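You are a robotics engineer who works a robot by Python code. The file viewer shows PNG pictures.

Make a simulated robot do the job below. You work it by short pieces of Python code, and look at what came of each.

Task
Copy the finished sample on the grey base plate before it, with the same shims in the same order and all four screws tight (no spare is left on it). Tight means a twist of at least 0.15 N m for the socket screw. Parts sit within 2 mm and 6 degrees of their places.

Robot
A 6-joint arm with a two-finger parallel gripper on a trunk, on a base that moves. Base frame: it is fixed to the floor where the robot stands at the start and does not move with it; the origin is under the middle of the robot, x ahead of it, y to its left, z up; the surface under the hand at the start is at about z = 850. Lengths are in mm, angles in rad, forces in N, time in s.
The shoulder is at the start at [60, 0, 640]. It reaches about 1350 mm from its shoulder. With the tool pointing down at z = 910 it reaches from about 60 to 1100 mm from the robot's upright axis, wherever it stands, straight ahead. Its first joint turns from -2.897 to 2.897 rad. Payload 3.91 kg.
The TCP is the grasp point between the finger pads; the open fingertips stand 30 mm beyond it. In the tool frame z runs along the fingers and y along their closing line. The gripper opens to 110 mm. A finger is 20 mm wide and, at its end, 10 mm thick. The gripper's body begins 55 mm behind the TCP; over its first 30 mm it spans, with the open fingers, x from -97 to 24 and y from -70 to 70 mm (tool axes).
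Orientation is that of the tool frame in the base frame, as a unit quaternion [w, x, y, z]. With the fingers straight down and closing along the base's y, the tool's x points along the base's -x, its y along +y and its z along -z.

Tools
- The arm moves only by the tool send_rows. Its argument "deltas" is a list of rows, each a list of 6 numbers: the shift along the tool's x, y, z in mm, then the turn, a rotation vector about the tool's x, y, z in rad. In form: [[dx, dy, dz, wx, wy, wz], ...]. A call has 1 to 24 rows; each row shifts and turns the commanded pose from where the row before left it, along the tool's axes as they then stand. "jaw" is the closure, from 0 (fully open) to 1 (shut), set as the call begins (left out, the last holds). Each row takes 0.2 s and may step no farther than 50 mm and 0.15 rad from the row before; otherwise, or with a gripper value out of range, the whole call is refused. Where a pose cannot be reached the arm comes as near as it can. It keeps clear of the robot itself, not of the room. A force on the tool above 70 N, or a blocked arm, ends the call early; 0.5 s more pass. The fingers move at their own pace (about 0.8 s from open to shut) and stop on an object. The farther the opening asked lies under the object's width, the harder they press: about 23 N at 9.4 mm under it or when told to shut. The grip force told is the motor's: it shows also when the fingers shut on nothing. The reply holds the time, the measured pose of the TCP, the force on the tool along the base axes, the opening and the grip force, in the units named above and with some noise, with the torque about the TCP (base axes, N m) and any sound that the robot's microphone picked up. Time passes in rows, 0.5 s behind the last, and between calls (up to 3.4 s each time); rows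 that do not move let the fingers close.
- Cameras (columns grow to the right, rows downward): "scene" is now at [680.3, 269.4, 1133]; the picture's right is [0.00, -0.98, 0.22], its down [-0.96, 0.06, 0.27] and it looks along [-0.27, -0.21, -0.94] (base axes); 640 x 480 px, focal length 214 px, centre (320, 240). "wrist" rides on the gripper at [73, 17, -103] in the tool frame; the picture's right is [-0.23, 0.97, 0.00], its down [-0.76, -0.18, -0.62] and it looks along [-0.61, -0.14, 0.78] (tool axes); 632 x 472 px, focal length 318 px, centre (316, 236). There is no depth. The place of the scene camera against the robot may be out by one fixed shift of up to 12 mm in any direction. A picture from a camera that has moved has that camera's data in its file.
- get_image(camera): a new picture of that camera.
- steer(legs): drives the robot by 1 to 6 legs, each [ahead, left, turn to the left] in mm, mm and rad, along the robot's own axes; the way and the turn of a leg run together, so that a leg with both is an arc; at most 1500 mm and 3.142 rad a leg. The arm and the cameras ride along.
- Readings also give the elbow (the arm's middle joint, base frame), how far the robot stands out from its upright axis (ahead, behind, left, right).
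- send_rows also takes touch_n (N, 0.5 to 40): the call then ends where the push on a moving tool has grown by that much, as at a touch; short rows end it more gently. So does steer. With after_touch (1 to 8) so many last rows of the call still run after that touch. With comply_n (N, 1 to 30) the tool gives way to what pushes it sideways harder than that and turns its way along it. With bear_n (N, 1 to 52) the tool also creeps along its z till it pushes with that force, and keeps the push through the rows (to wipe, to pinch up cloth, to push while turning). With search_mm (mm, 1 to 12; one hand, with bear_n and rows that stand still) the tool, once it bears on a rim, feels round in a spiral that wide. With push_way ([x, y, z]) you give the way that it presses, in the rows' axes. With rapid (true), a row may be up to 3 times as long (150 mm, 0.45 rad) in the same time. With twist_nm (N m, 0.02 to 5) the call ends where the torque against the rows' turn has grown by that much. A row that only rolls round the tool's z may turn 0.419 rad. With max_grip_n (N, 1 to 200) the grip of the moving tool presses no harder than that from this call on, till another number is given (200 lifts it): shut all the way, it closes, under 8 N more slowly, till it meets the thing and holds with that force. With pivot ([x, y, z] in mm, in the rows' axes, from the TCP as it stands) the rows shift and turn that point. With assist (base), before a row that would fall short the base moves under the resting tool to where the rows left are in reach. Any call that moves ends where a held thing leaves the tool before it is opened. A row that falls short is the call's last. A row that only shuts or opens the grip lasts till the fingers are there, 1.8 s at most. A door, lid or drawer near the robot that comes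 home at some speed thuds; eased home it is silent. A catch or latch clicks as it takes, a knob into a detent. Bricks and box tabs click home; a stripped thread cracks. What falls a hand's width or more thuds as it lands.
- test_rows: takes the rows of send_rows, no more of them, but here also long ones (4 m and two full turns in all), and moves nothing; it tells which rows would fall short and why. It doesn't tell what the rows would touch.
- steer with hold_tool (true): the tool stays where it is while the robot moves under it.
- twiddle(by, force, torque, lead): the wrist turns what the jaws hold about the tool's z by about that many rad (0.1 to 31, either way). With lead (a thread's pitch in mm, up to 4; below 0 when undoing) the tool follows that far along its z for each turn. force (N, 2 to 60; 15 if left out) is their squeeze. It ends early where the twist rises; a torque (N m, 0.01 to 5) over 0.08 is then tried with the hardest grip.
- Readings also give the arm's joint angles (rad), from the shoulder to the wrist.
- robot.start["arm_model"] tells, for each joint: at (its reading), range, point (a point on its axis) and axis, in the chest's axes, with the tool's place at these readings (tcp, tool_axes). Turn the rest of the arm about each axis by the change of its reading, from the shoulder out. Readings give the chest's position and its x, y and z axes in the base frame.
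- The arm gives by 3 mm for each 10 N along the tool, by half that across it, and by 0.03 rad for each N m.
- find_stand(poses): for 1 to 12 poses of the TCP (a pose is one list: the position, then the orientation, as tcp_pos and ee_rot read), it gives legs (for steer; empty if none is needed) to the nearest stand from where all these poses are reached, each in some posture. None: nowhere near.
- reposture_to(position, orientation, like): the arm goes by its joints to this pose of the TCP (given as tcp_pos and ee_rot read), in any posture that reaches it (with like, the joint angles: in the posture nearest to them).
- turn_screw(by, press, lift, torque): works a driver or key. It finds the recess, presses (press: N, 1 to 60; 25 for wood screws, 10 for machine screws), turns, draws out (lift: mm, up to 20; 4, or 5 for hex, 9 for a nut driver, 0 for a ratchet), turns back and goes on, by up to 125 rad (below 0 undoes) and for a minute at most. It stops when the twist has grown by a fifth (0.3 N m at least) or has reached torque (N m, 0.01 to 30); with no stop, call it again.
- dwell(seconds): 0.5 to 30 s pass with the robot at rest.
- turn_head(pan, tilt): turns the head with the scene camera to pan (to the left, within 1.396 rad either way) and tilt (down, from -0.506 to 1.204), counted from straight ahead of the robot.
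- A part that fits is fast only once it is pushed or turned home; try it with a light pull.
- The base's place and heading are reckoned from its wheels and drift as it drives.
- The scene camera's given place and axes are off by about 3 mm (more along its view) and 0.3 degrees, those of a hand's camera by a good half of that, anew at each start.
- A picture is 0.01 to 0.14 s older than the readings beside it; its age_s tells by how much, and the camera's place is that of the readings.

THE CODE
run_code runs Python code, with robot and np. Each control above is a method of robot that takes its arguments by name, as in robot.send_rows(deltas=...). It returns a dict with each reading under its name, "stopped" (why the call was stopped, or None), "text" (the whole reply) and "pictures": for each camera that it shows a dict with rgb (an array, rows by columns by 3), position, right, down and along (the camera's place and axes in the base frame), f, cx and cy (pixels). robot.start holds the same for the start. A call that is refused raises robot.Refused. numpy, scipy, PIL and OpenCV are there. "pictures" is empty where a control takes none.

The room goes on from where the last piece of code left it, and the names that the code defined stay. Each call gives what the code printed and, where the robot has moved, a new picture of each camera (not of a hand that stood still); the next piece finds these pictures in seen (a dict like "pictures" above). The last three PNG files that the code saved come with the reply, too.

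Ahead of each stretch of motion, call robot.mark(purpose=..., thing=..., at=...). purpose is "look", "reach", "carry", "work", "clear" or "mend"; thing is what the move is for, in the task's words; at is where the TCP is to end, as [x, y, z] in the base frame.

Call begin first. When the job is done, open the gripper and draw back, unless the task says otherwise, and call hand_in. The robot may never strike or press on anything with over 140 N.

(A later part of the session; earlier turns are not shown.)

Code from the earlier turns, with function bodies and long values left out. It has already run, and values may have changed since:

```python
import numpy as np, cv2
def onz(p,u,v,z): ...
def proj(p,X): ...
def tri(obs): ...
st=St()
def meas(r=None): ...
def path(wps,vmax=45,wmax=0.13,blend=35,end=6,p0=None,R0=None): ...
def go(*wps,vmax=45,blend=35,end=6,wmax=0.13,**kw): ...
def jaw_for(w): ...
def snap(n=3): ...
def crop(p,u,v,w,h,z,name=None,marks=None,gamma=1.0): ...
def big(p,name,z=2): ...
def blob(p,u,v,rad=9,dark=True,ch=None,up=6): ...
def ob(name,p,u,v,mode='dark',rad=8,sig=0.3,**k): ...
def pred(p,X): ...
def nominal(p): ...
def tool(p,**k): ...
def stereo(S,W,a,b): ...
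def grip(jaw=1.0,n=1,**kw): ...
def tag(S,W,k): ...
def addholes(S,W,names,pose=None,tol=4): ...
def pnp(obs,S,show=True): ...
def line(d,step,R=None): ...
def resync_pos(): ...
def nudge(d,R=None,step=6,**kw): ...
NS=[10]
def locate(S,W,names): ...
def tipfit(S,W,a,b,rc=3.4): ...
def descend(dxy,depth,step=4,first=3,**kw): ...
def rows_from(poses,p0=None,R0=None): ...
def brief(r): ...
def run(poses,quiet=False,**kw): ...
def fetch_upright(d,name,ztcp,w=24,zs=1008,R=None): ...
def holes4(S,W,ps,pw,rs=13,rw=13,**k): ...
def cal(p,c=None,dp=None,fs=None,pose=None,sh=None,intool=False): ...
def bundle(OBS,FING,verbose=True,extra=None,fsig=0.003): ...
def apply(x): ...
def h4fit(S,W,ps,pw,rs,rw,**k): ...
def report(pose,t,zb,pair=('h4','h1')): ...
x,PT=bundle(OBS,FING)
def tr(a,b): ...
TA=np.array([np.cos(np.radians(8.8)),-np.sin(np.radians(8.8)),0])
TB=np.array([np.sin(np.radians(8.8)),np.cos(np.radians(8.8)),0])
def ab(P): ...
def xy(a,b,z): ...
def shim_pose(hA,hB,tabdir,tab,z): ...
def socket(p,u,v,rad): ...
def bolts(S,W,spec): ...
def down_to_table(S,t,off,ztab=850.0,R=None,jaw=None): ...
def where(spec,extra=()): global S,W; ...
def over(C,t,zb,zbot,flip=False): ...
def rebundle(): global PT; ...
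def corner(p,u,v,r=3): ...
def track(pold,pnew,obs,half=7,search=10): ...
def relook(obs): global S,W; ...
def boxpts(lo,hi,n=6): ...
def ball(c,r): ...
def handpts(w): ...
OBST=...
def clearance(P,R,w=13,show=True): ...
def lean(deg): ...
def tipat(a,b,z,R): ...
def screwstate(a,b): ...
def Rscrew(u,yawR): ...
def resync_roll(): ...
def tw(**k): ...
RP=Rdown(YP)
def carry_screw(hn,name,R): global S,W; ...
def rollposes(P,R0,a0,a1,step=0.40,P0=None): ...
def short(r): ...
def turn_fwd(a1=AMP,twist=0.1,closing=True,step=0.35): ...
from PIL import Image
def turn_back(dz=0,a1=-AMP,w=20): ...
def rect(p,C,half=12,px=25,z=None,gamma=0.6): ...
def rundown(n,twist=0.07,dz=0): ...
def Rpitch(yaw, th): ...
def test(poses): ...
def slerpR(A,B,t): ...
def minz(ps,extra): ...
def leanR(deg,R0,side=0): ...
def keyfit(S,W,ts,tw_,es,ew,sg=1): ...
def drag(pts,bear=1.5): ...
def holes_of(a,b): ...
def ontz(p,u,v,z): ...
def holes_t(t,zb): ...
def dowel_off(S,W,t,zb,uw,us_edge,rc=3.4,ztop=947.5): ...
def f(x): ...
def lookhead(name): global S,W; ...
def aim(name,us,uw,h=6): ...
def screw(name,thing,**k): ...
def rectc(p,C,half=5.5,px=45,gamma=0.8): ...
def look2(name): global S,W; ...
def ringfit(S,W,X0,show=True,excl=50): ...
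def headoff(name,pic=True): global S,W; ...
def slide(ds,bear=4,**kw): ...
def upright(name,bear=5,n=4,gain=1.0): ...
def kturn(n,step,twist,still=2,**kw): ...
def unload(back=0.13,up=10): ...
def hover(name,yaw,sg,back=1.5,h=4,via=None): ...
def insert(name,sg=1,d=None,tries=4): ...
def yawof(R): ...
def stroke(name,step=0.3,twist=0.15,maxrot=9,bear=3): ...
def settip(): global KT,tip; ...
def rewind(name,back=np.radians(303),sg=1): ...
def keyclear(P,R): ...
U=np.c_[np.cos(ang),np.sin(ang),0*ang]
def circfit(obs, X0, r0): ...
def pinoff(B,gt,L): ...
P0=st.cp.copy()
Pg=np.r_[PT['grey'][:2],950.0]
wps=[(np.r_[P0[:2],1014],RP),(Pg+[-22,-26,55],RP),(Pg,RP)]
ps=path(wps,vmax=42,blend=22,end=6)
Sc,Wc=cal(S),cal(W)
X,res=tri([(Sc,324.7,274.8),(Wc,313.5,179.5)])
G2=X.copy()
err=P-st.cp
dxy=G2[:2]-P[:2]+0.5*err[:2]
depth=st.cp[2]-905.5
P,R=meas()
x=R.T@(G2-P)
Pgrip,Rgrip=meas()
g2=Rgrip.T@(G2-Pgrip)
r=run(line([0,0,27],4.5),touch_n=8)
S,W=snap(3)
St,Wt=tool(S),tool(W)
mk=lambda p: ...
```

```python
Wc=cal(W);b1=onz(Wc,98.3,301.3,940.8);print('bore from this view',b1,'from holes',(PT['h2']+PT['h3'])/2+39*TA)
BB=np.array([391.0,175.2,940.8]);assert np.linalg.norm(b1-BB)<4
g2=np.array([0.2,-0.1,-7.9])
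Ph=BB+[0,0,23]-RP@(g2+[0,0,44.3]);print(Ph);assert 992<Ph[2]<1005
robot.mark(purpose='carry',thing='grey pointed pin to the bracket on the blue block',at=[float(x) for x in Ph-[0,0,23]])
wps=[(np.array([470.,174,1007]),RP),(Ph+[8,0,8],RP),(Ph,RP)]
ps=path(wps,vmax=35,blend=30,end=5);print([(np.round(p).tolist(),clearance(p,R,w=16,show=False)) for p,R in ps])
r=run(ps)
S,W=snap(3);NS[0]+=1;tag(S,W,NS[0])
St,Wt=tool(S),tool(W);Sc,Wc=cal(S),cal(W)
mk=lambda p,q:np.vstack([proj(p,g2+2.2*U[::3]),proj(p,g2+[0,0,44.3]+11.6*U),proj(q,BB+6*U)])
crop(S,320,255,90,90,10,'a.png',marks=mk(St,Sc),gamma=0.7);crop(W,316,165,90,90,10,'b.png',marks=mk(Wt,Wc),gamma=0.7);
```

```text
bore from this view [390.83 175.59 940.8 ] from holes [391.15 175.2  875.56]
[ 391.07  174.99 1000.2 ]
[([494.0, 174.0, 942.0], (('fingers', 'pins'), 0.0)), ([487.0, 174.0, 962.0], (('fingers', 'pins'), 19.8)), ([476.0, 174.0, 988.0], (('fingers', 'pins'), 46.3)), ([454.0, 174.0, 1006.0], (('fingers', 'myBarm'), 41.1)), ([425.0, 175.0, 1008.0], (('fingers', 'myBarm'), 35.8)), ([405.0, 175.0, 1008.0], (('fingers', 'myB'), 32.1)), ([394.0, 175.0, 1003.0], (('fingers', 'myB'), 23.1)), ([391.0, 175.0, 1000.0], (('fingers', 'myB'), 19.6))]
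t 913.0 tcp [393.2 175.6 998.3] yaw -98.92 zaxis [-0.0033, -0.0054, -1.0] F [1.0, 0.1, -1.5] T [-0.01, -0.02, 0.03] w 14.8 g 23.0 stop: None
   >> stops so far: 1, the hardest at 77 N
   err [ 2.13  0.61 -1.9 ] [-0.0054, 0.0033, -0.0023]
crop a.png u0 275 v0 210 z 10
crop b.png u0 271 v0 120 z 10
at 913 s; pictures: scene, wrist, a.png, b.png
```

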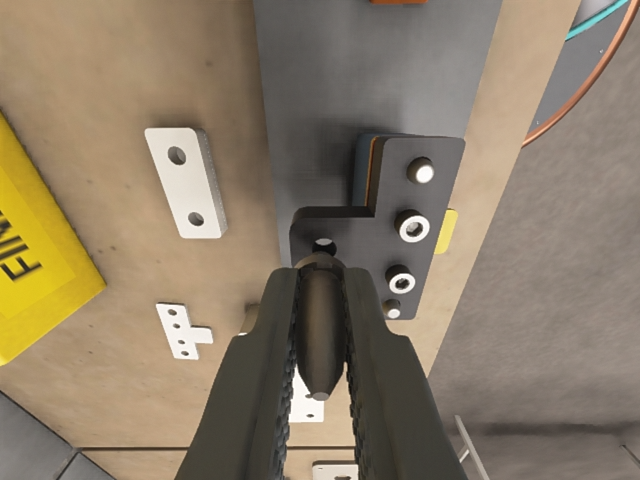

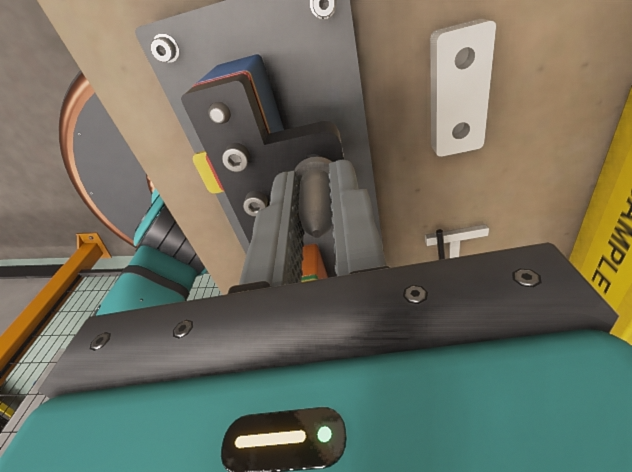

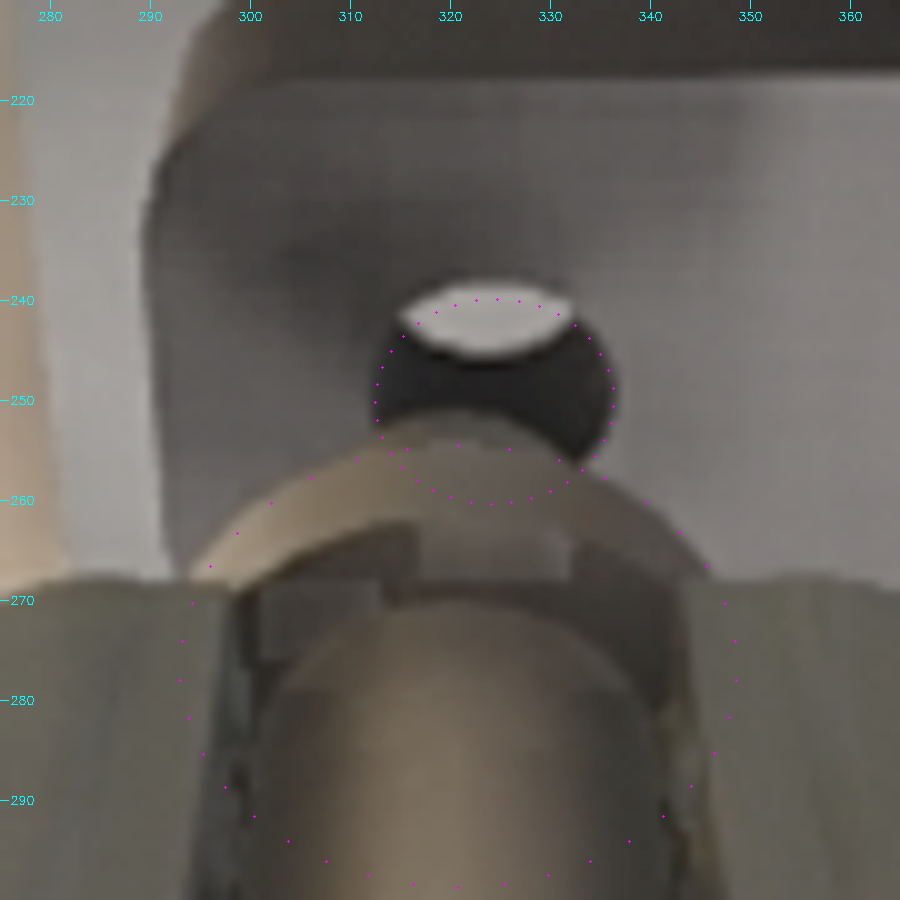

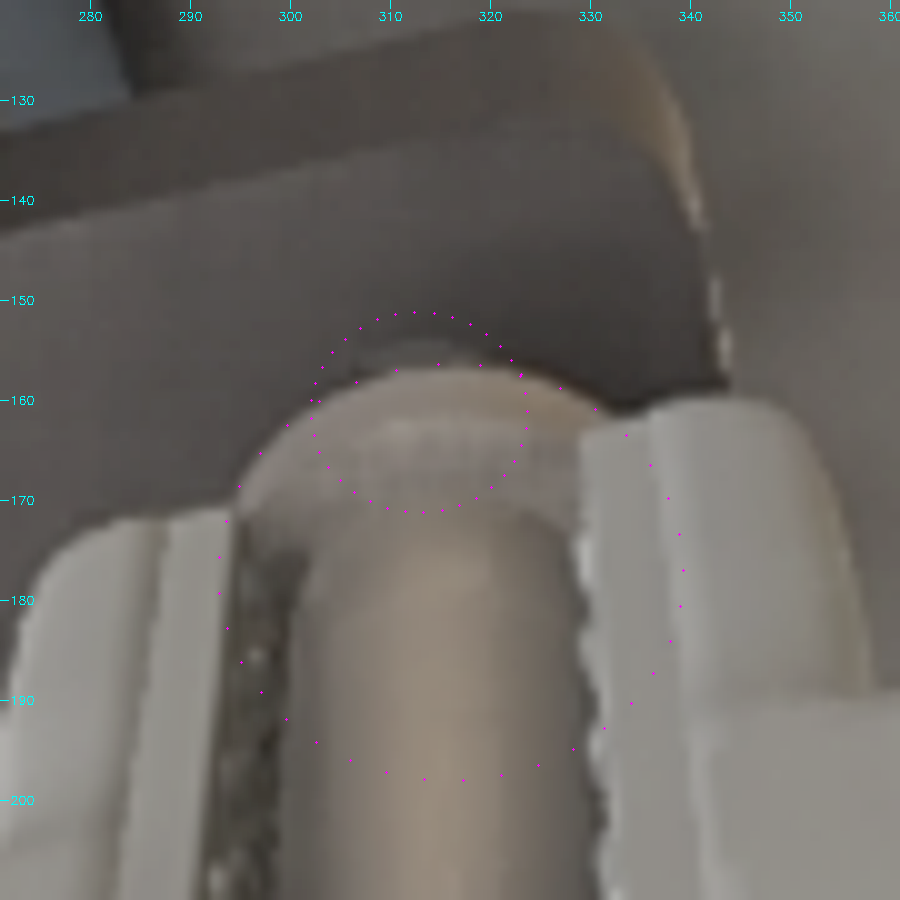

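```python
BB=np.array([391.0,175.2,940.8])-0.95*TB
d=pinoff(BB,g2,57.3)
r=descend(d[:2]*0.75,5.5,step=2.5,first=2.5,touch_n=4)
d=pinoff(BB,g2,57.3)
if np.linalg.norm(d[:2])<1.3 and not r['stopped']:
    robot.mark(purpose='carry',thing='grey pointed pin into the bracket bore',at=[391.0,174.3,977.2])
    r=descend(d[:2]*0.8,-d[2]+13+1.5,step=2,first=1.2,touch_n=6)
    d=pinoff(BB,g2,44.3)
```

```text
bore - tip [-2.12 -1.28 -8.1 ]
t 913.8 tcp [390.6 175.5 993.6] yaw -98.92 zaxis [-0.003, -0.0026, -1.0] F [-1.5, -0.6, -0.4] T [0.01, 0.01, -0.03] w 14.8 g 22.9 stop: None
   >> stops so far: 1, the hardest at 77 N
   err [ 1.12  1.48 -1.1 ] [-0.0026, 0.003, -0.0023]
bore - tip [ 0.47 -1.32 -3.4 ]
at 914 s; pictures: scene, wrist
```

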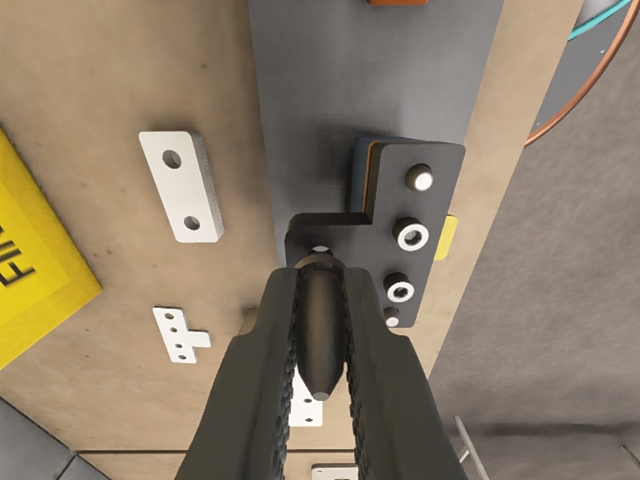

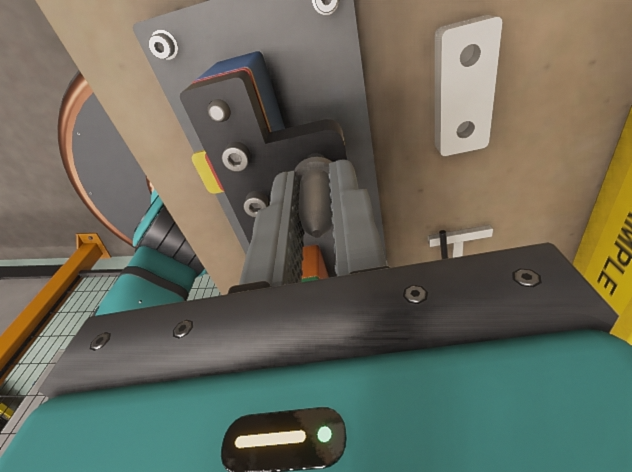

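```python
robot.mark(purpose='carry',thing='grey pointed pin into the bracket bore',at=[391.0,174.3,977.2])
r=descend(d[:2]*0.75,-d[2]+13+1.0,step=2,first=1.0,touch_n=6)
d=pinoff(BB,g2,44.3)
```

```text
t 915.4 tcp [391.  173.6 989. ] yaw -98.92 zaxis [-0.0069, 0.002, -1.0] F [0.7, 1.9, -1.9] T [0.1, -0.01, 0.0] w 14.8 g 22.8 stop: stopped in row 5: the force on the tool changed by as much as was asked; the commanded pose now lies on the row's line, as far along as the tool got
   >> stops so far: 1, the hardest at 77 N
   err [0. 0. 0.] [0.002, 0.0069, -0.0023]
bore - tip [  0.18   0.38 -11.8 ]
at 915 s; pictures: scene, wrist
```

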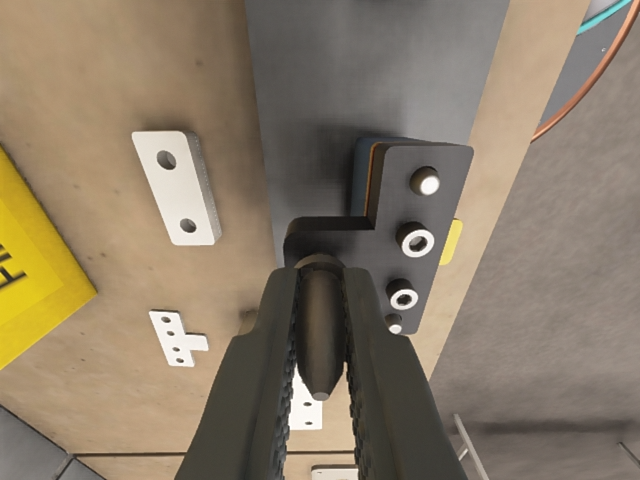

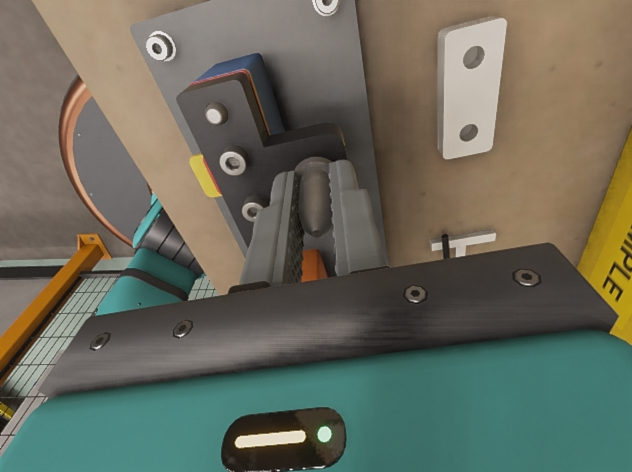

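```python
r=descend([0.2,0.6],13.2,step=1.6,first=0.4,touch_n=8)
d=pinoff(BB,g2,44.3)
```

```text
t 917.5 tcp [390.8 173.1 977. ] yaw -98.92 zaxis [0.003, 0.0026, -1.0] F [-0.8, 2.0, 0.6] T [0.06, 0.07, 0.0] w 14.8 g 23.0 stop: None
   >> stops so far: 1, the hardest at 77 N
   err [-0.4 -1.1  1.2] [0.0026, -0.003, -0.0023]
bore - tip [0.01 0.85 0.2 ]
at 918 s; pictures: scene, wrist
```

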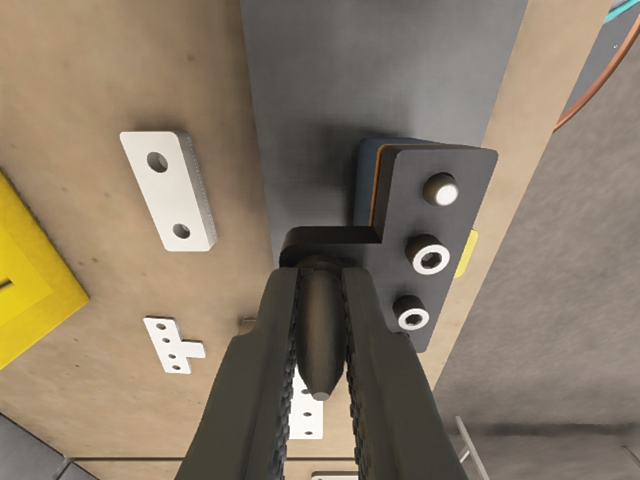

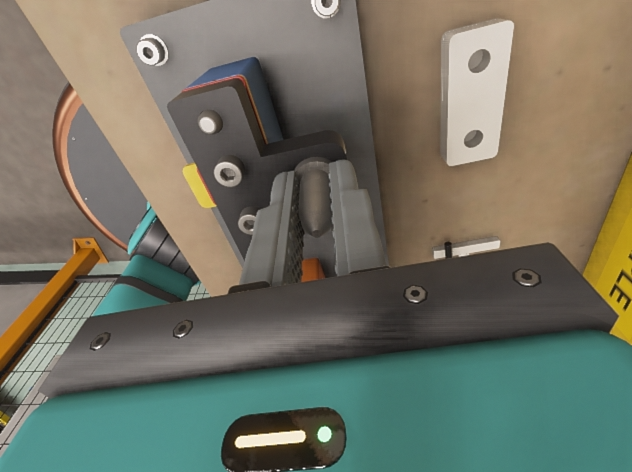

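```python
robot.mark(purpose='work',thing='grey pointed pin: press it home',at=[390.9,173.5,976.8])
r=robot.send_rows(deltas=[[0]*6]*5,bear_n=14);st.last=r;brief(r);st.cp=meas()[0].copy()
d=pinoff(BB,g2,44.3)
S,W=snap(3);NS[0]+=1;tag(S,W,NS[0])
St,Wt=tool(S),tool(W);Sc,Wc=cal(S),cal(W)
mk=lambda p,q:np.vstack([proj(p,g2+2.2*U[::3]),proj(q,BB+11.7*U)])
crop(S,320,315,140,200,5,'a.png',marks=mk(St,Sc),gamma=0.6);crop(W,316,180,140,160,6,'b.png',marks=mk(Wt,Wc),gamma=0.7);
```

```text
t 918.8 tcp [390.8 173.1 976.9] yaw -98.92 zaxis [0.0028, -0.0002, -1.0] F [0.2, 3.6, 11.8] T [0.04, 0.02, 0.0] w 14.8 g 22.6 stop: None
   >> mean force: [0.6, 3.05, 10.06]
   >> stops so far: 1, the hardest at 77 N
bore - tip [0.02 0.96 0.3 ]
crop a.png u0 250 v0 215 z 5
crop b.png u0 246 v0 100 z 6
at 919 s; pictures: scene, wrist, a.png, b.png
```

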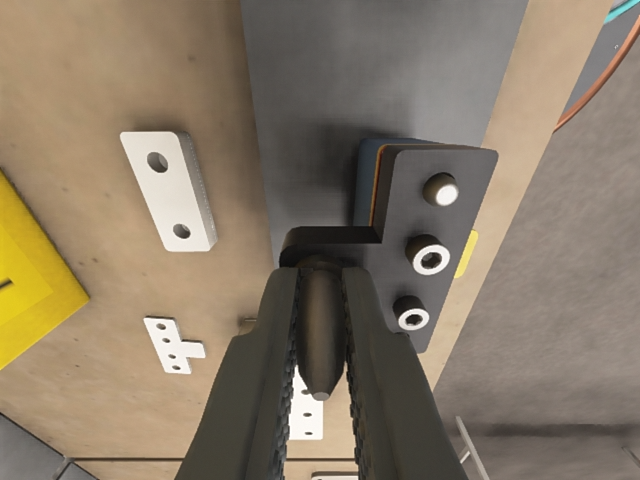

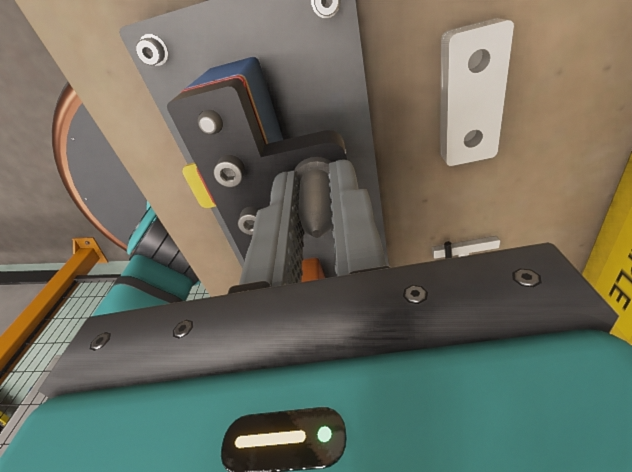

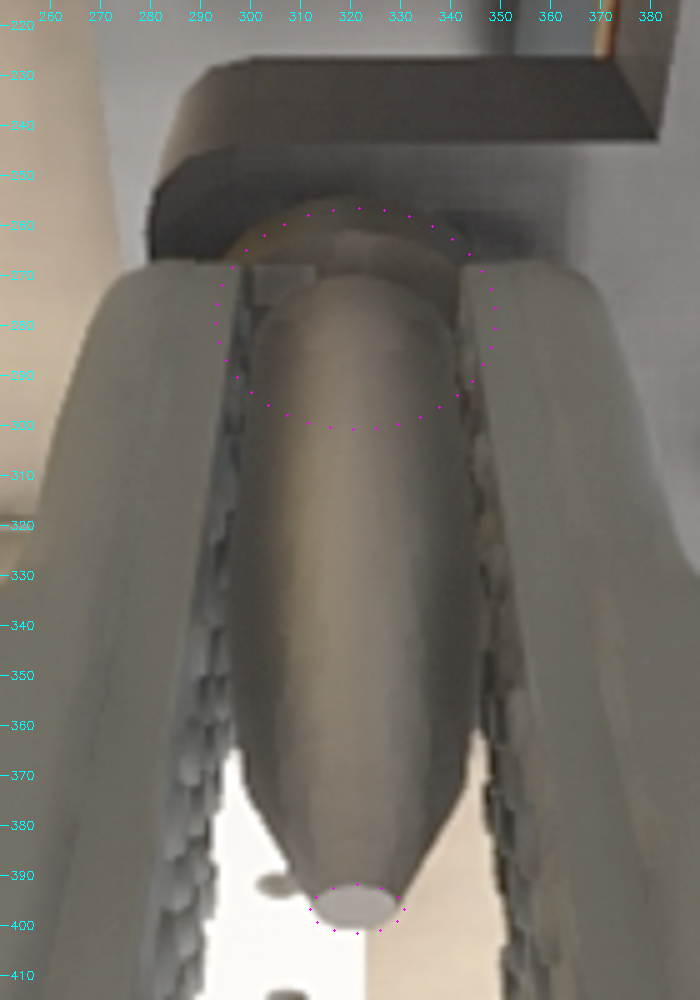

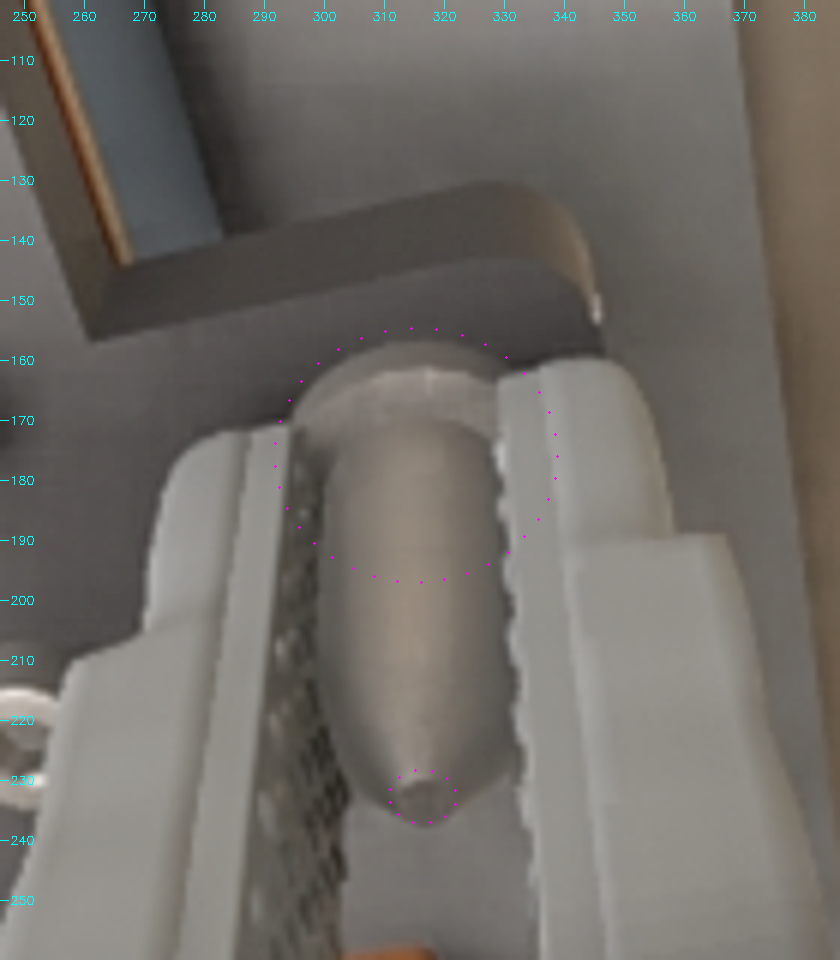

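```python
robot.mark(purpose='clear',thing='finished copy on the grey base plate',at=[400.0,105.0,1100.0])
r=robot.send_rows(deltas=[[0.6,0,-3.0,0,0,0]]);st.last=r;brief(r)
st.cp=meas()[0].copy();P0=st.cp.copy()
r=run([(P0,RP),(P0+[0,0,1],RP),(P0+[0,0,8],RP),(P0+[0,0,22],RP),(P0+[0,0,38],RP)],jaw=jaw_for(29))
Pf=np.array([400.,105,1100])
ps=path([(np.r_[P0[:2],1060],RP),(Pf,RP)],vmax=40,blend=25);assert min(p[2] for p,_ in ps)>1015
r=run(ps,jaw=0.0)
S,W=snap(4);NS[0]+=1;tag(S,W,NS[0])
Image.fromarray(S['rgb']).resize((1280,960),Image.LANCZOS).save('s.png');Image.fromarray(W['rgb']).resize((1264,944),Image.LANCZOS).save('w.png')
```

```text
t 919.1 tcp [390.8 173.2 976.9] yaw -98.92 zaxis [0.0015, 0.0013, -1.0] F [-0.6, -0.4, 4.9] T [-0.05, 0.05, -0.01] w 14.8 g 23.2 stop: None
   >> stops so far: 1, the hardest at 77 N
t 921.3 tcp [ 392.   174.7 1013.6] yaw -98.92 zaxis [0.0, 0.0, -1.0] F [0.8, -0.9, 0.2] T [0.01, -0.03, -0.02] w 28.9 g 0.1 stop: None
   >> stops so far: 1, the hardest at 77 N
   err [ 1.2  1.5 -1.3] [0.0, 0.0, -0.0023]
t 923.0 tcp [ 401.3  107.  1097. ] yaw -98.92 zaxis [-0.0013, 0.0015, -1.0] F [-0.8, 0.0, -0.7] T [-0.01, 0.01, 0.03] w 110.3 g 0.1 stop: None
   >> stops so far: 1, the hardest at 77 N
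   err [ 1.3  2.  -3. ] [0.0015, 0.0013, -0.0023]
at 923 s; pictures: scene, wrist, s.png, w.png
```

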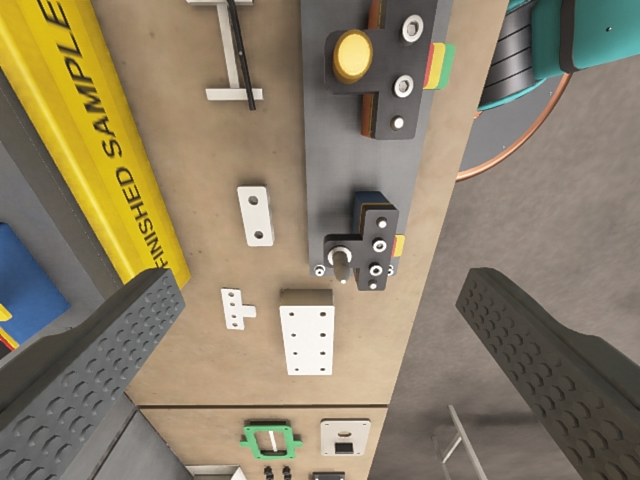

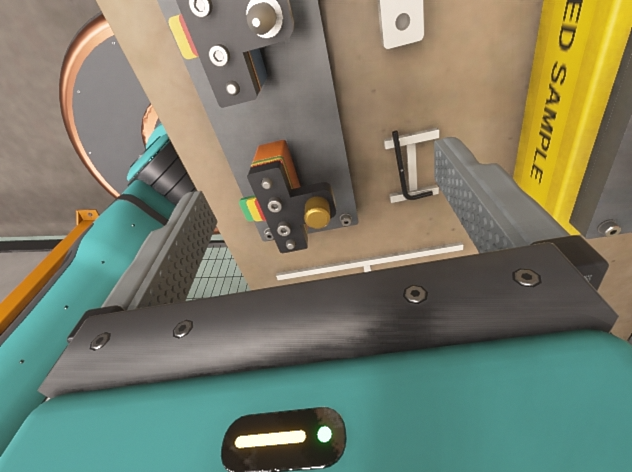

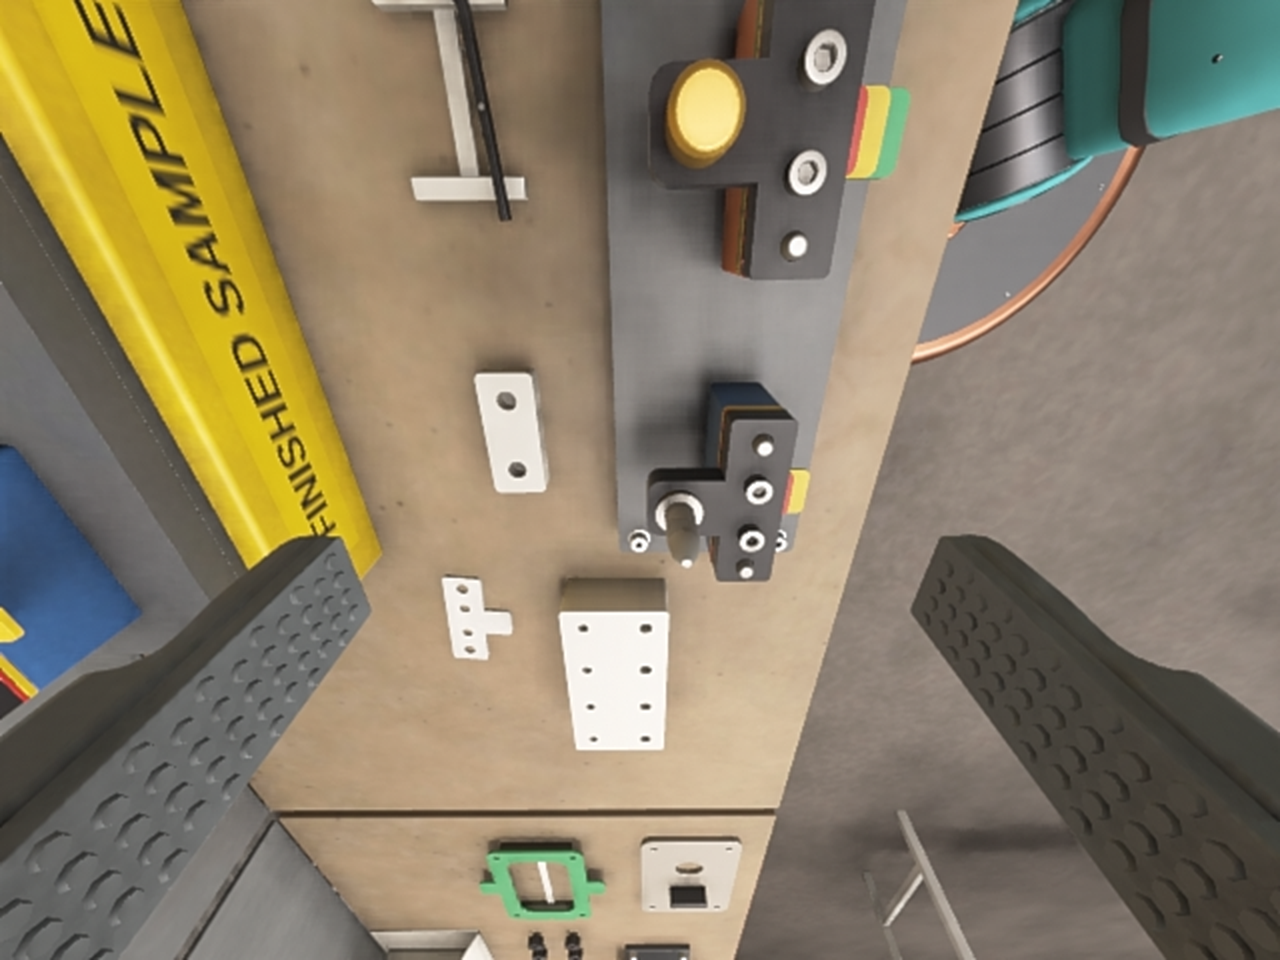

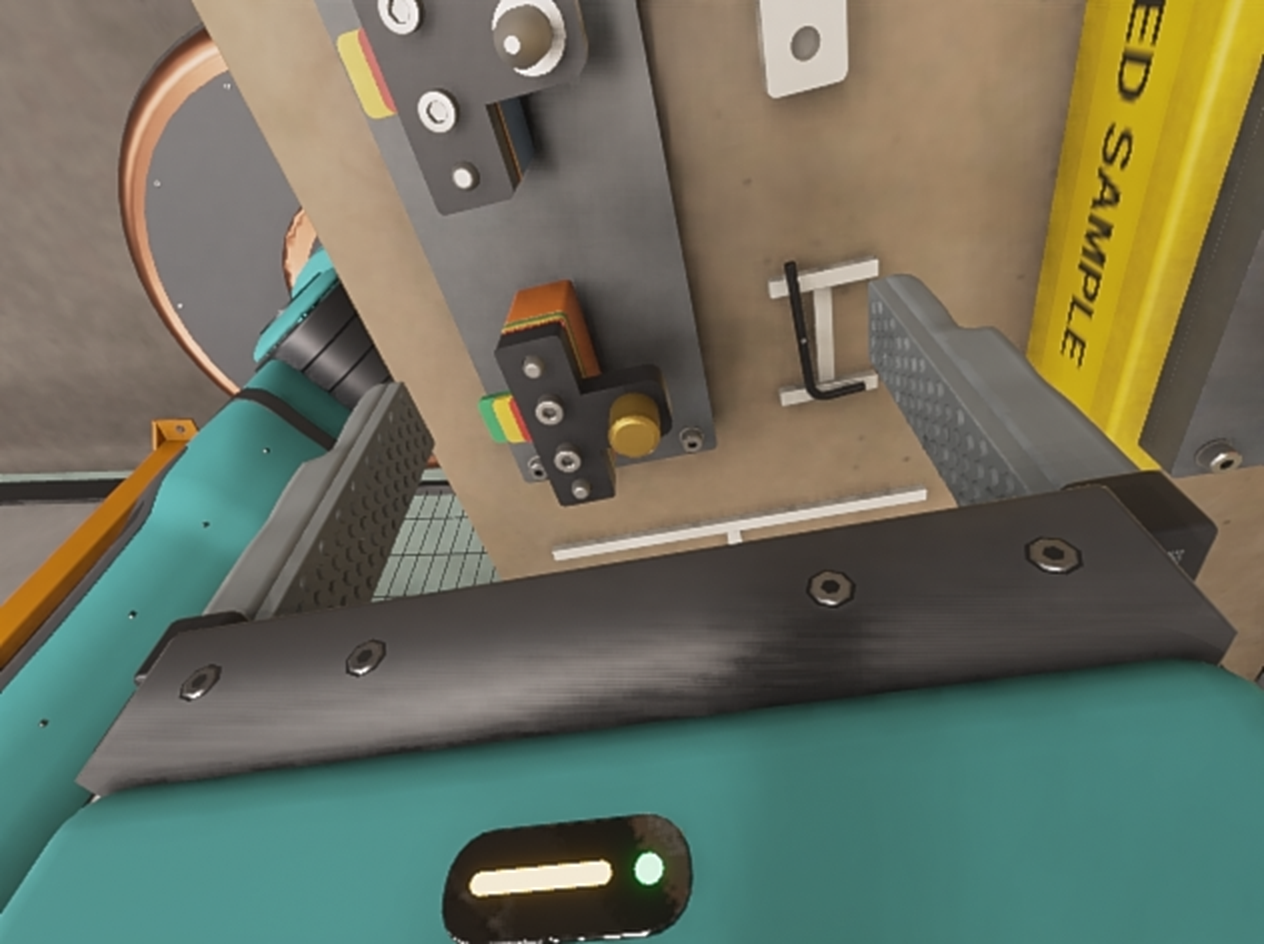

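```python
Sc,Wc=cal(S),cal(W)
for n,a,b in [('gold',(353.8,53.5),(316.5,218.5)),('grey',(343.3,281.5),(256,22.3)),('t4',(382.5,224),(231.3,89)),('t5',(398.5,123),(266,184)),('h6',(403.5,86.5),(274,206)),('h7',(412.3,28),(283.5,230.5)),('h3',(379.7,245.8),(218.2,55.8)),('h2',(376,270.5),(200.5,5.5))]:
    X,res=tri([(Sc,*a),(Wc,*b)]);print(n,X,ab(X),res)
# best stored views of the sample
C=np.array([xy(660,150,1020)]).reshape(3)
cands=[]
for i,o in enumerate(st.log):
    for c in ('scene','wrist'):
        p=o[c]
        try:
            q=[proj(p,xy(660,b,z)) for b in (17,279) for z in (965,1080)]
            dep=(C-p['position'])@p['along']
            if dep>0 and all(0<u<630 and 0<v<(470 if c=='scene' else 260) for u,v in q): cands.append((round(p['f']/dep,2),i,c))
        except Exception as e: pass
cands.sort(reverse=True);print(cands[:12])
ims=[]
for _,i,c in cands[:12:4]:
    ims.append(np.array(Image.fromarray(st.log[i][c]['rgb']).resize((960,720),Image.LANCZOS)))
for k,im in enumerate(ims): Image.fromarray(im).save('c%d.png'%k)
```

```text
gold [365.57  17.07 958.84] [358.66  72.8  958.84] [[0.4, 0.0], [0.3, -0.1]]
grey [391.48 174.55 984.52] [360.17 232.39 984.52] [[0.1, 0.0], [0.1, -0.0]]
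t4 [346.98 143.86 945.38] [320.89 195.25 945.38] [[0.1, 0.0], [0.1, -0.0]]
t5 [332.72  60.72 943.48] [319.52 110.9  943.48] [[0.1, -0.0], [0.1, -0.0]]
h6 [330.35  38.17 946.89] [320.63  88.26 946.89] [[0.7, -0.1], [0.4, -0.2]]
h7 [325.78   7.96 946.85] [320.72  57.71 946.85] [[0.5, -0.1], [0.3, -0.1]]
h3 [350.58 166.56 947.12] [320.97 218.24 947.12] [[0.1, 0.0], [0.1, -0.1]]
h2 [355.83 195.53 948.34] [321.73 247.67 948.34] [[-0.2, -0.0], [-0.4, 0.1]]
[]
at 923 s; pictures: none, as the robot has not moved
```

```python
cands=[]
allp=[(i,c,o[c]) for i,o in enumerate(st.log) for c in ('scene','wrist')]+[(-1,c,robot.start['pictures'][c]) for c in ('scene','wrist')]
for name,b in (('O',68),('B',228)):
    cands=[]
    C=np.array(xy(660,b,1020))
    for i,c,p in allp:
        q=[proj(p,xy(a,b+db,z)) for a in (631,700) for db in (-45,45) for z in (1000,1050)]
        dep=(C-p['position'])@np.array(p['along'])
        if dep>0 and all(0<u<630 and 0<v<(470 if c=='scene' else 280) for u,v in q): cands.append((round(float(p['f']/np.linalg.norm(C-p['position'])),2),i,c))
    cands.sort(reverse=True);print(name,cands[:10])
    tiles=[]
    for _,i,c in cands[:4]:
        p=[q for j,d,q in allp if j==i and d==c][0]
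        tiles.append(np.array(Image.fromarray(p['rgb']).resize((640,480),Image.LANCZOS)))
    while len(tiles)<4: tiles.append(np.zeros((480,640,3),np.uint8))
    Image.fromarray(np.vstack([np.hstack(tiles[:2]),np.hstack(tiles[2:])])).save('samp%s.png'%name)
```

```text
O []
B []
at 923 s; pictures: sampO.png, sampB.png
```

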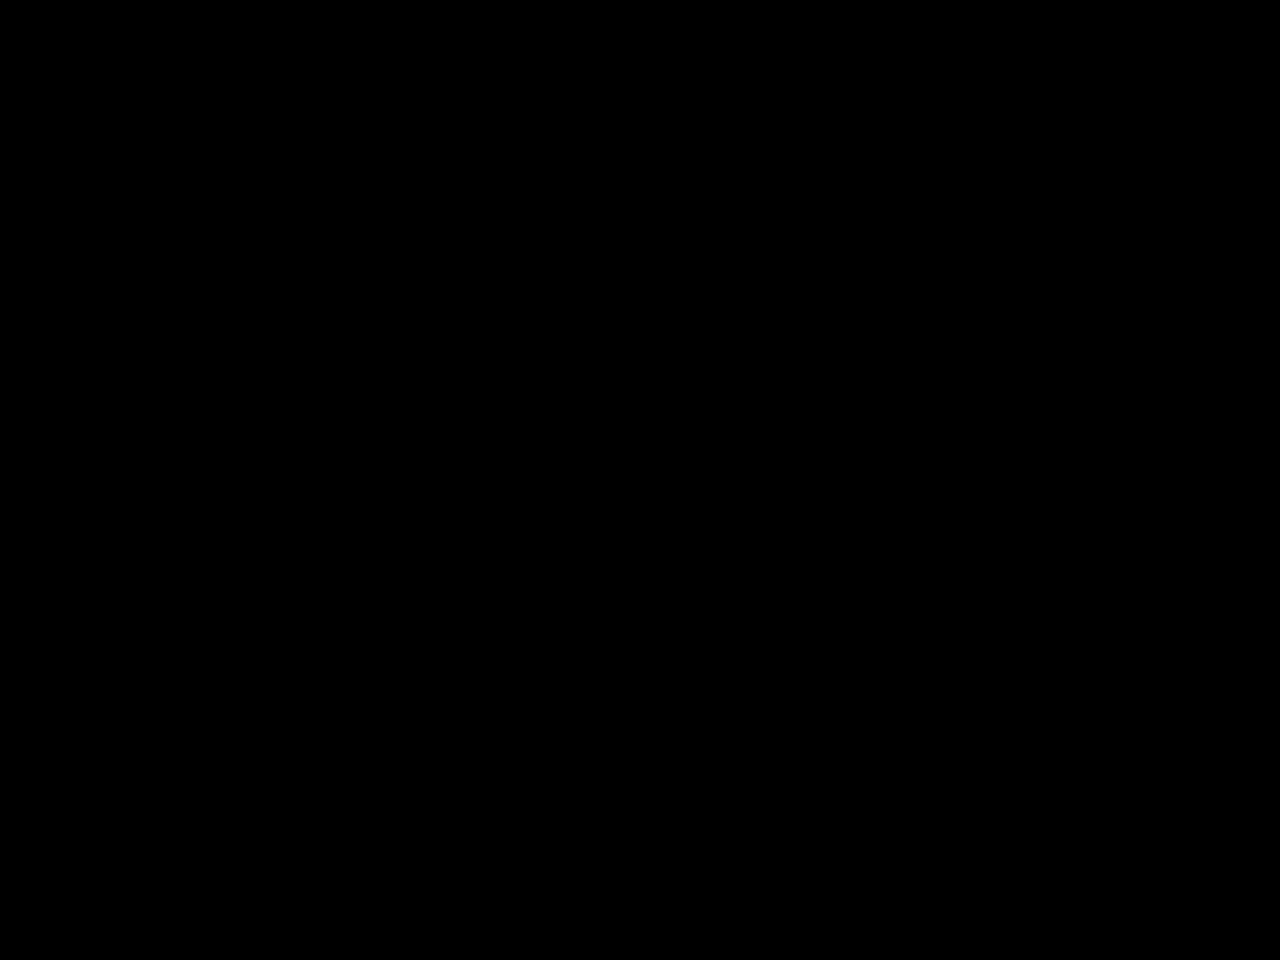

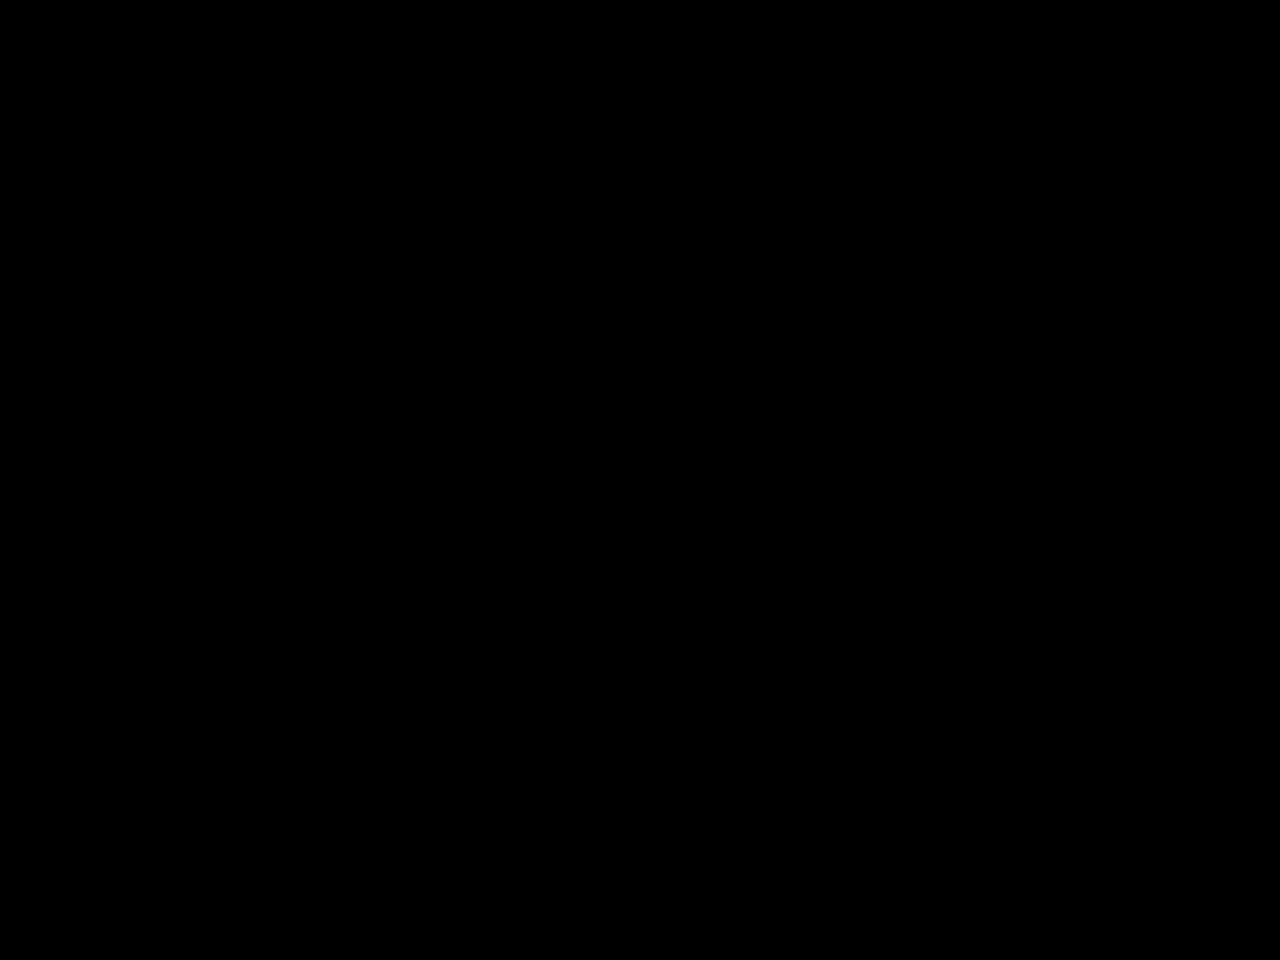

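```python
print(len(st.log), xy(660,68,1020))
first=[robot.start['pictures'][c] for c in ('scene','wrist')]+[st.log[i][c] for i in range(0,5) for c in ('scene','wrist')]
T=[np.array(Image.fromarray(p['rgb']).resize((640,480),Image.LANCZOS)) for p in first]
Image.fromarray(np.vstack([np.hstack(T[0:2]),np.hstack(T[2:4])])).save('f0.png')
Image.fromarray(np.vstack([np.hstack(T[4:6]),np.hstack(T[6:8])])).save('f1.png')
Image.fromarray(np.vstack([np.hstack(T[8:10]),np.hstack(T[10:12])])).save('f2.png')
```

```text
184 [ 662.63  -33.77 1020.  ]
at 923 s; pictures: f0.png, f1.png, f2.png
```

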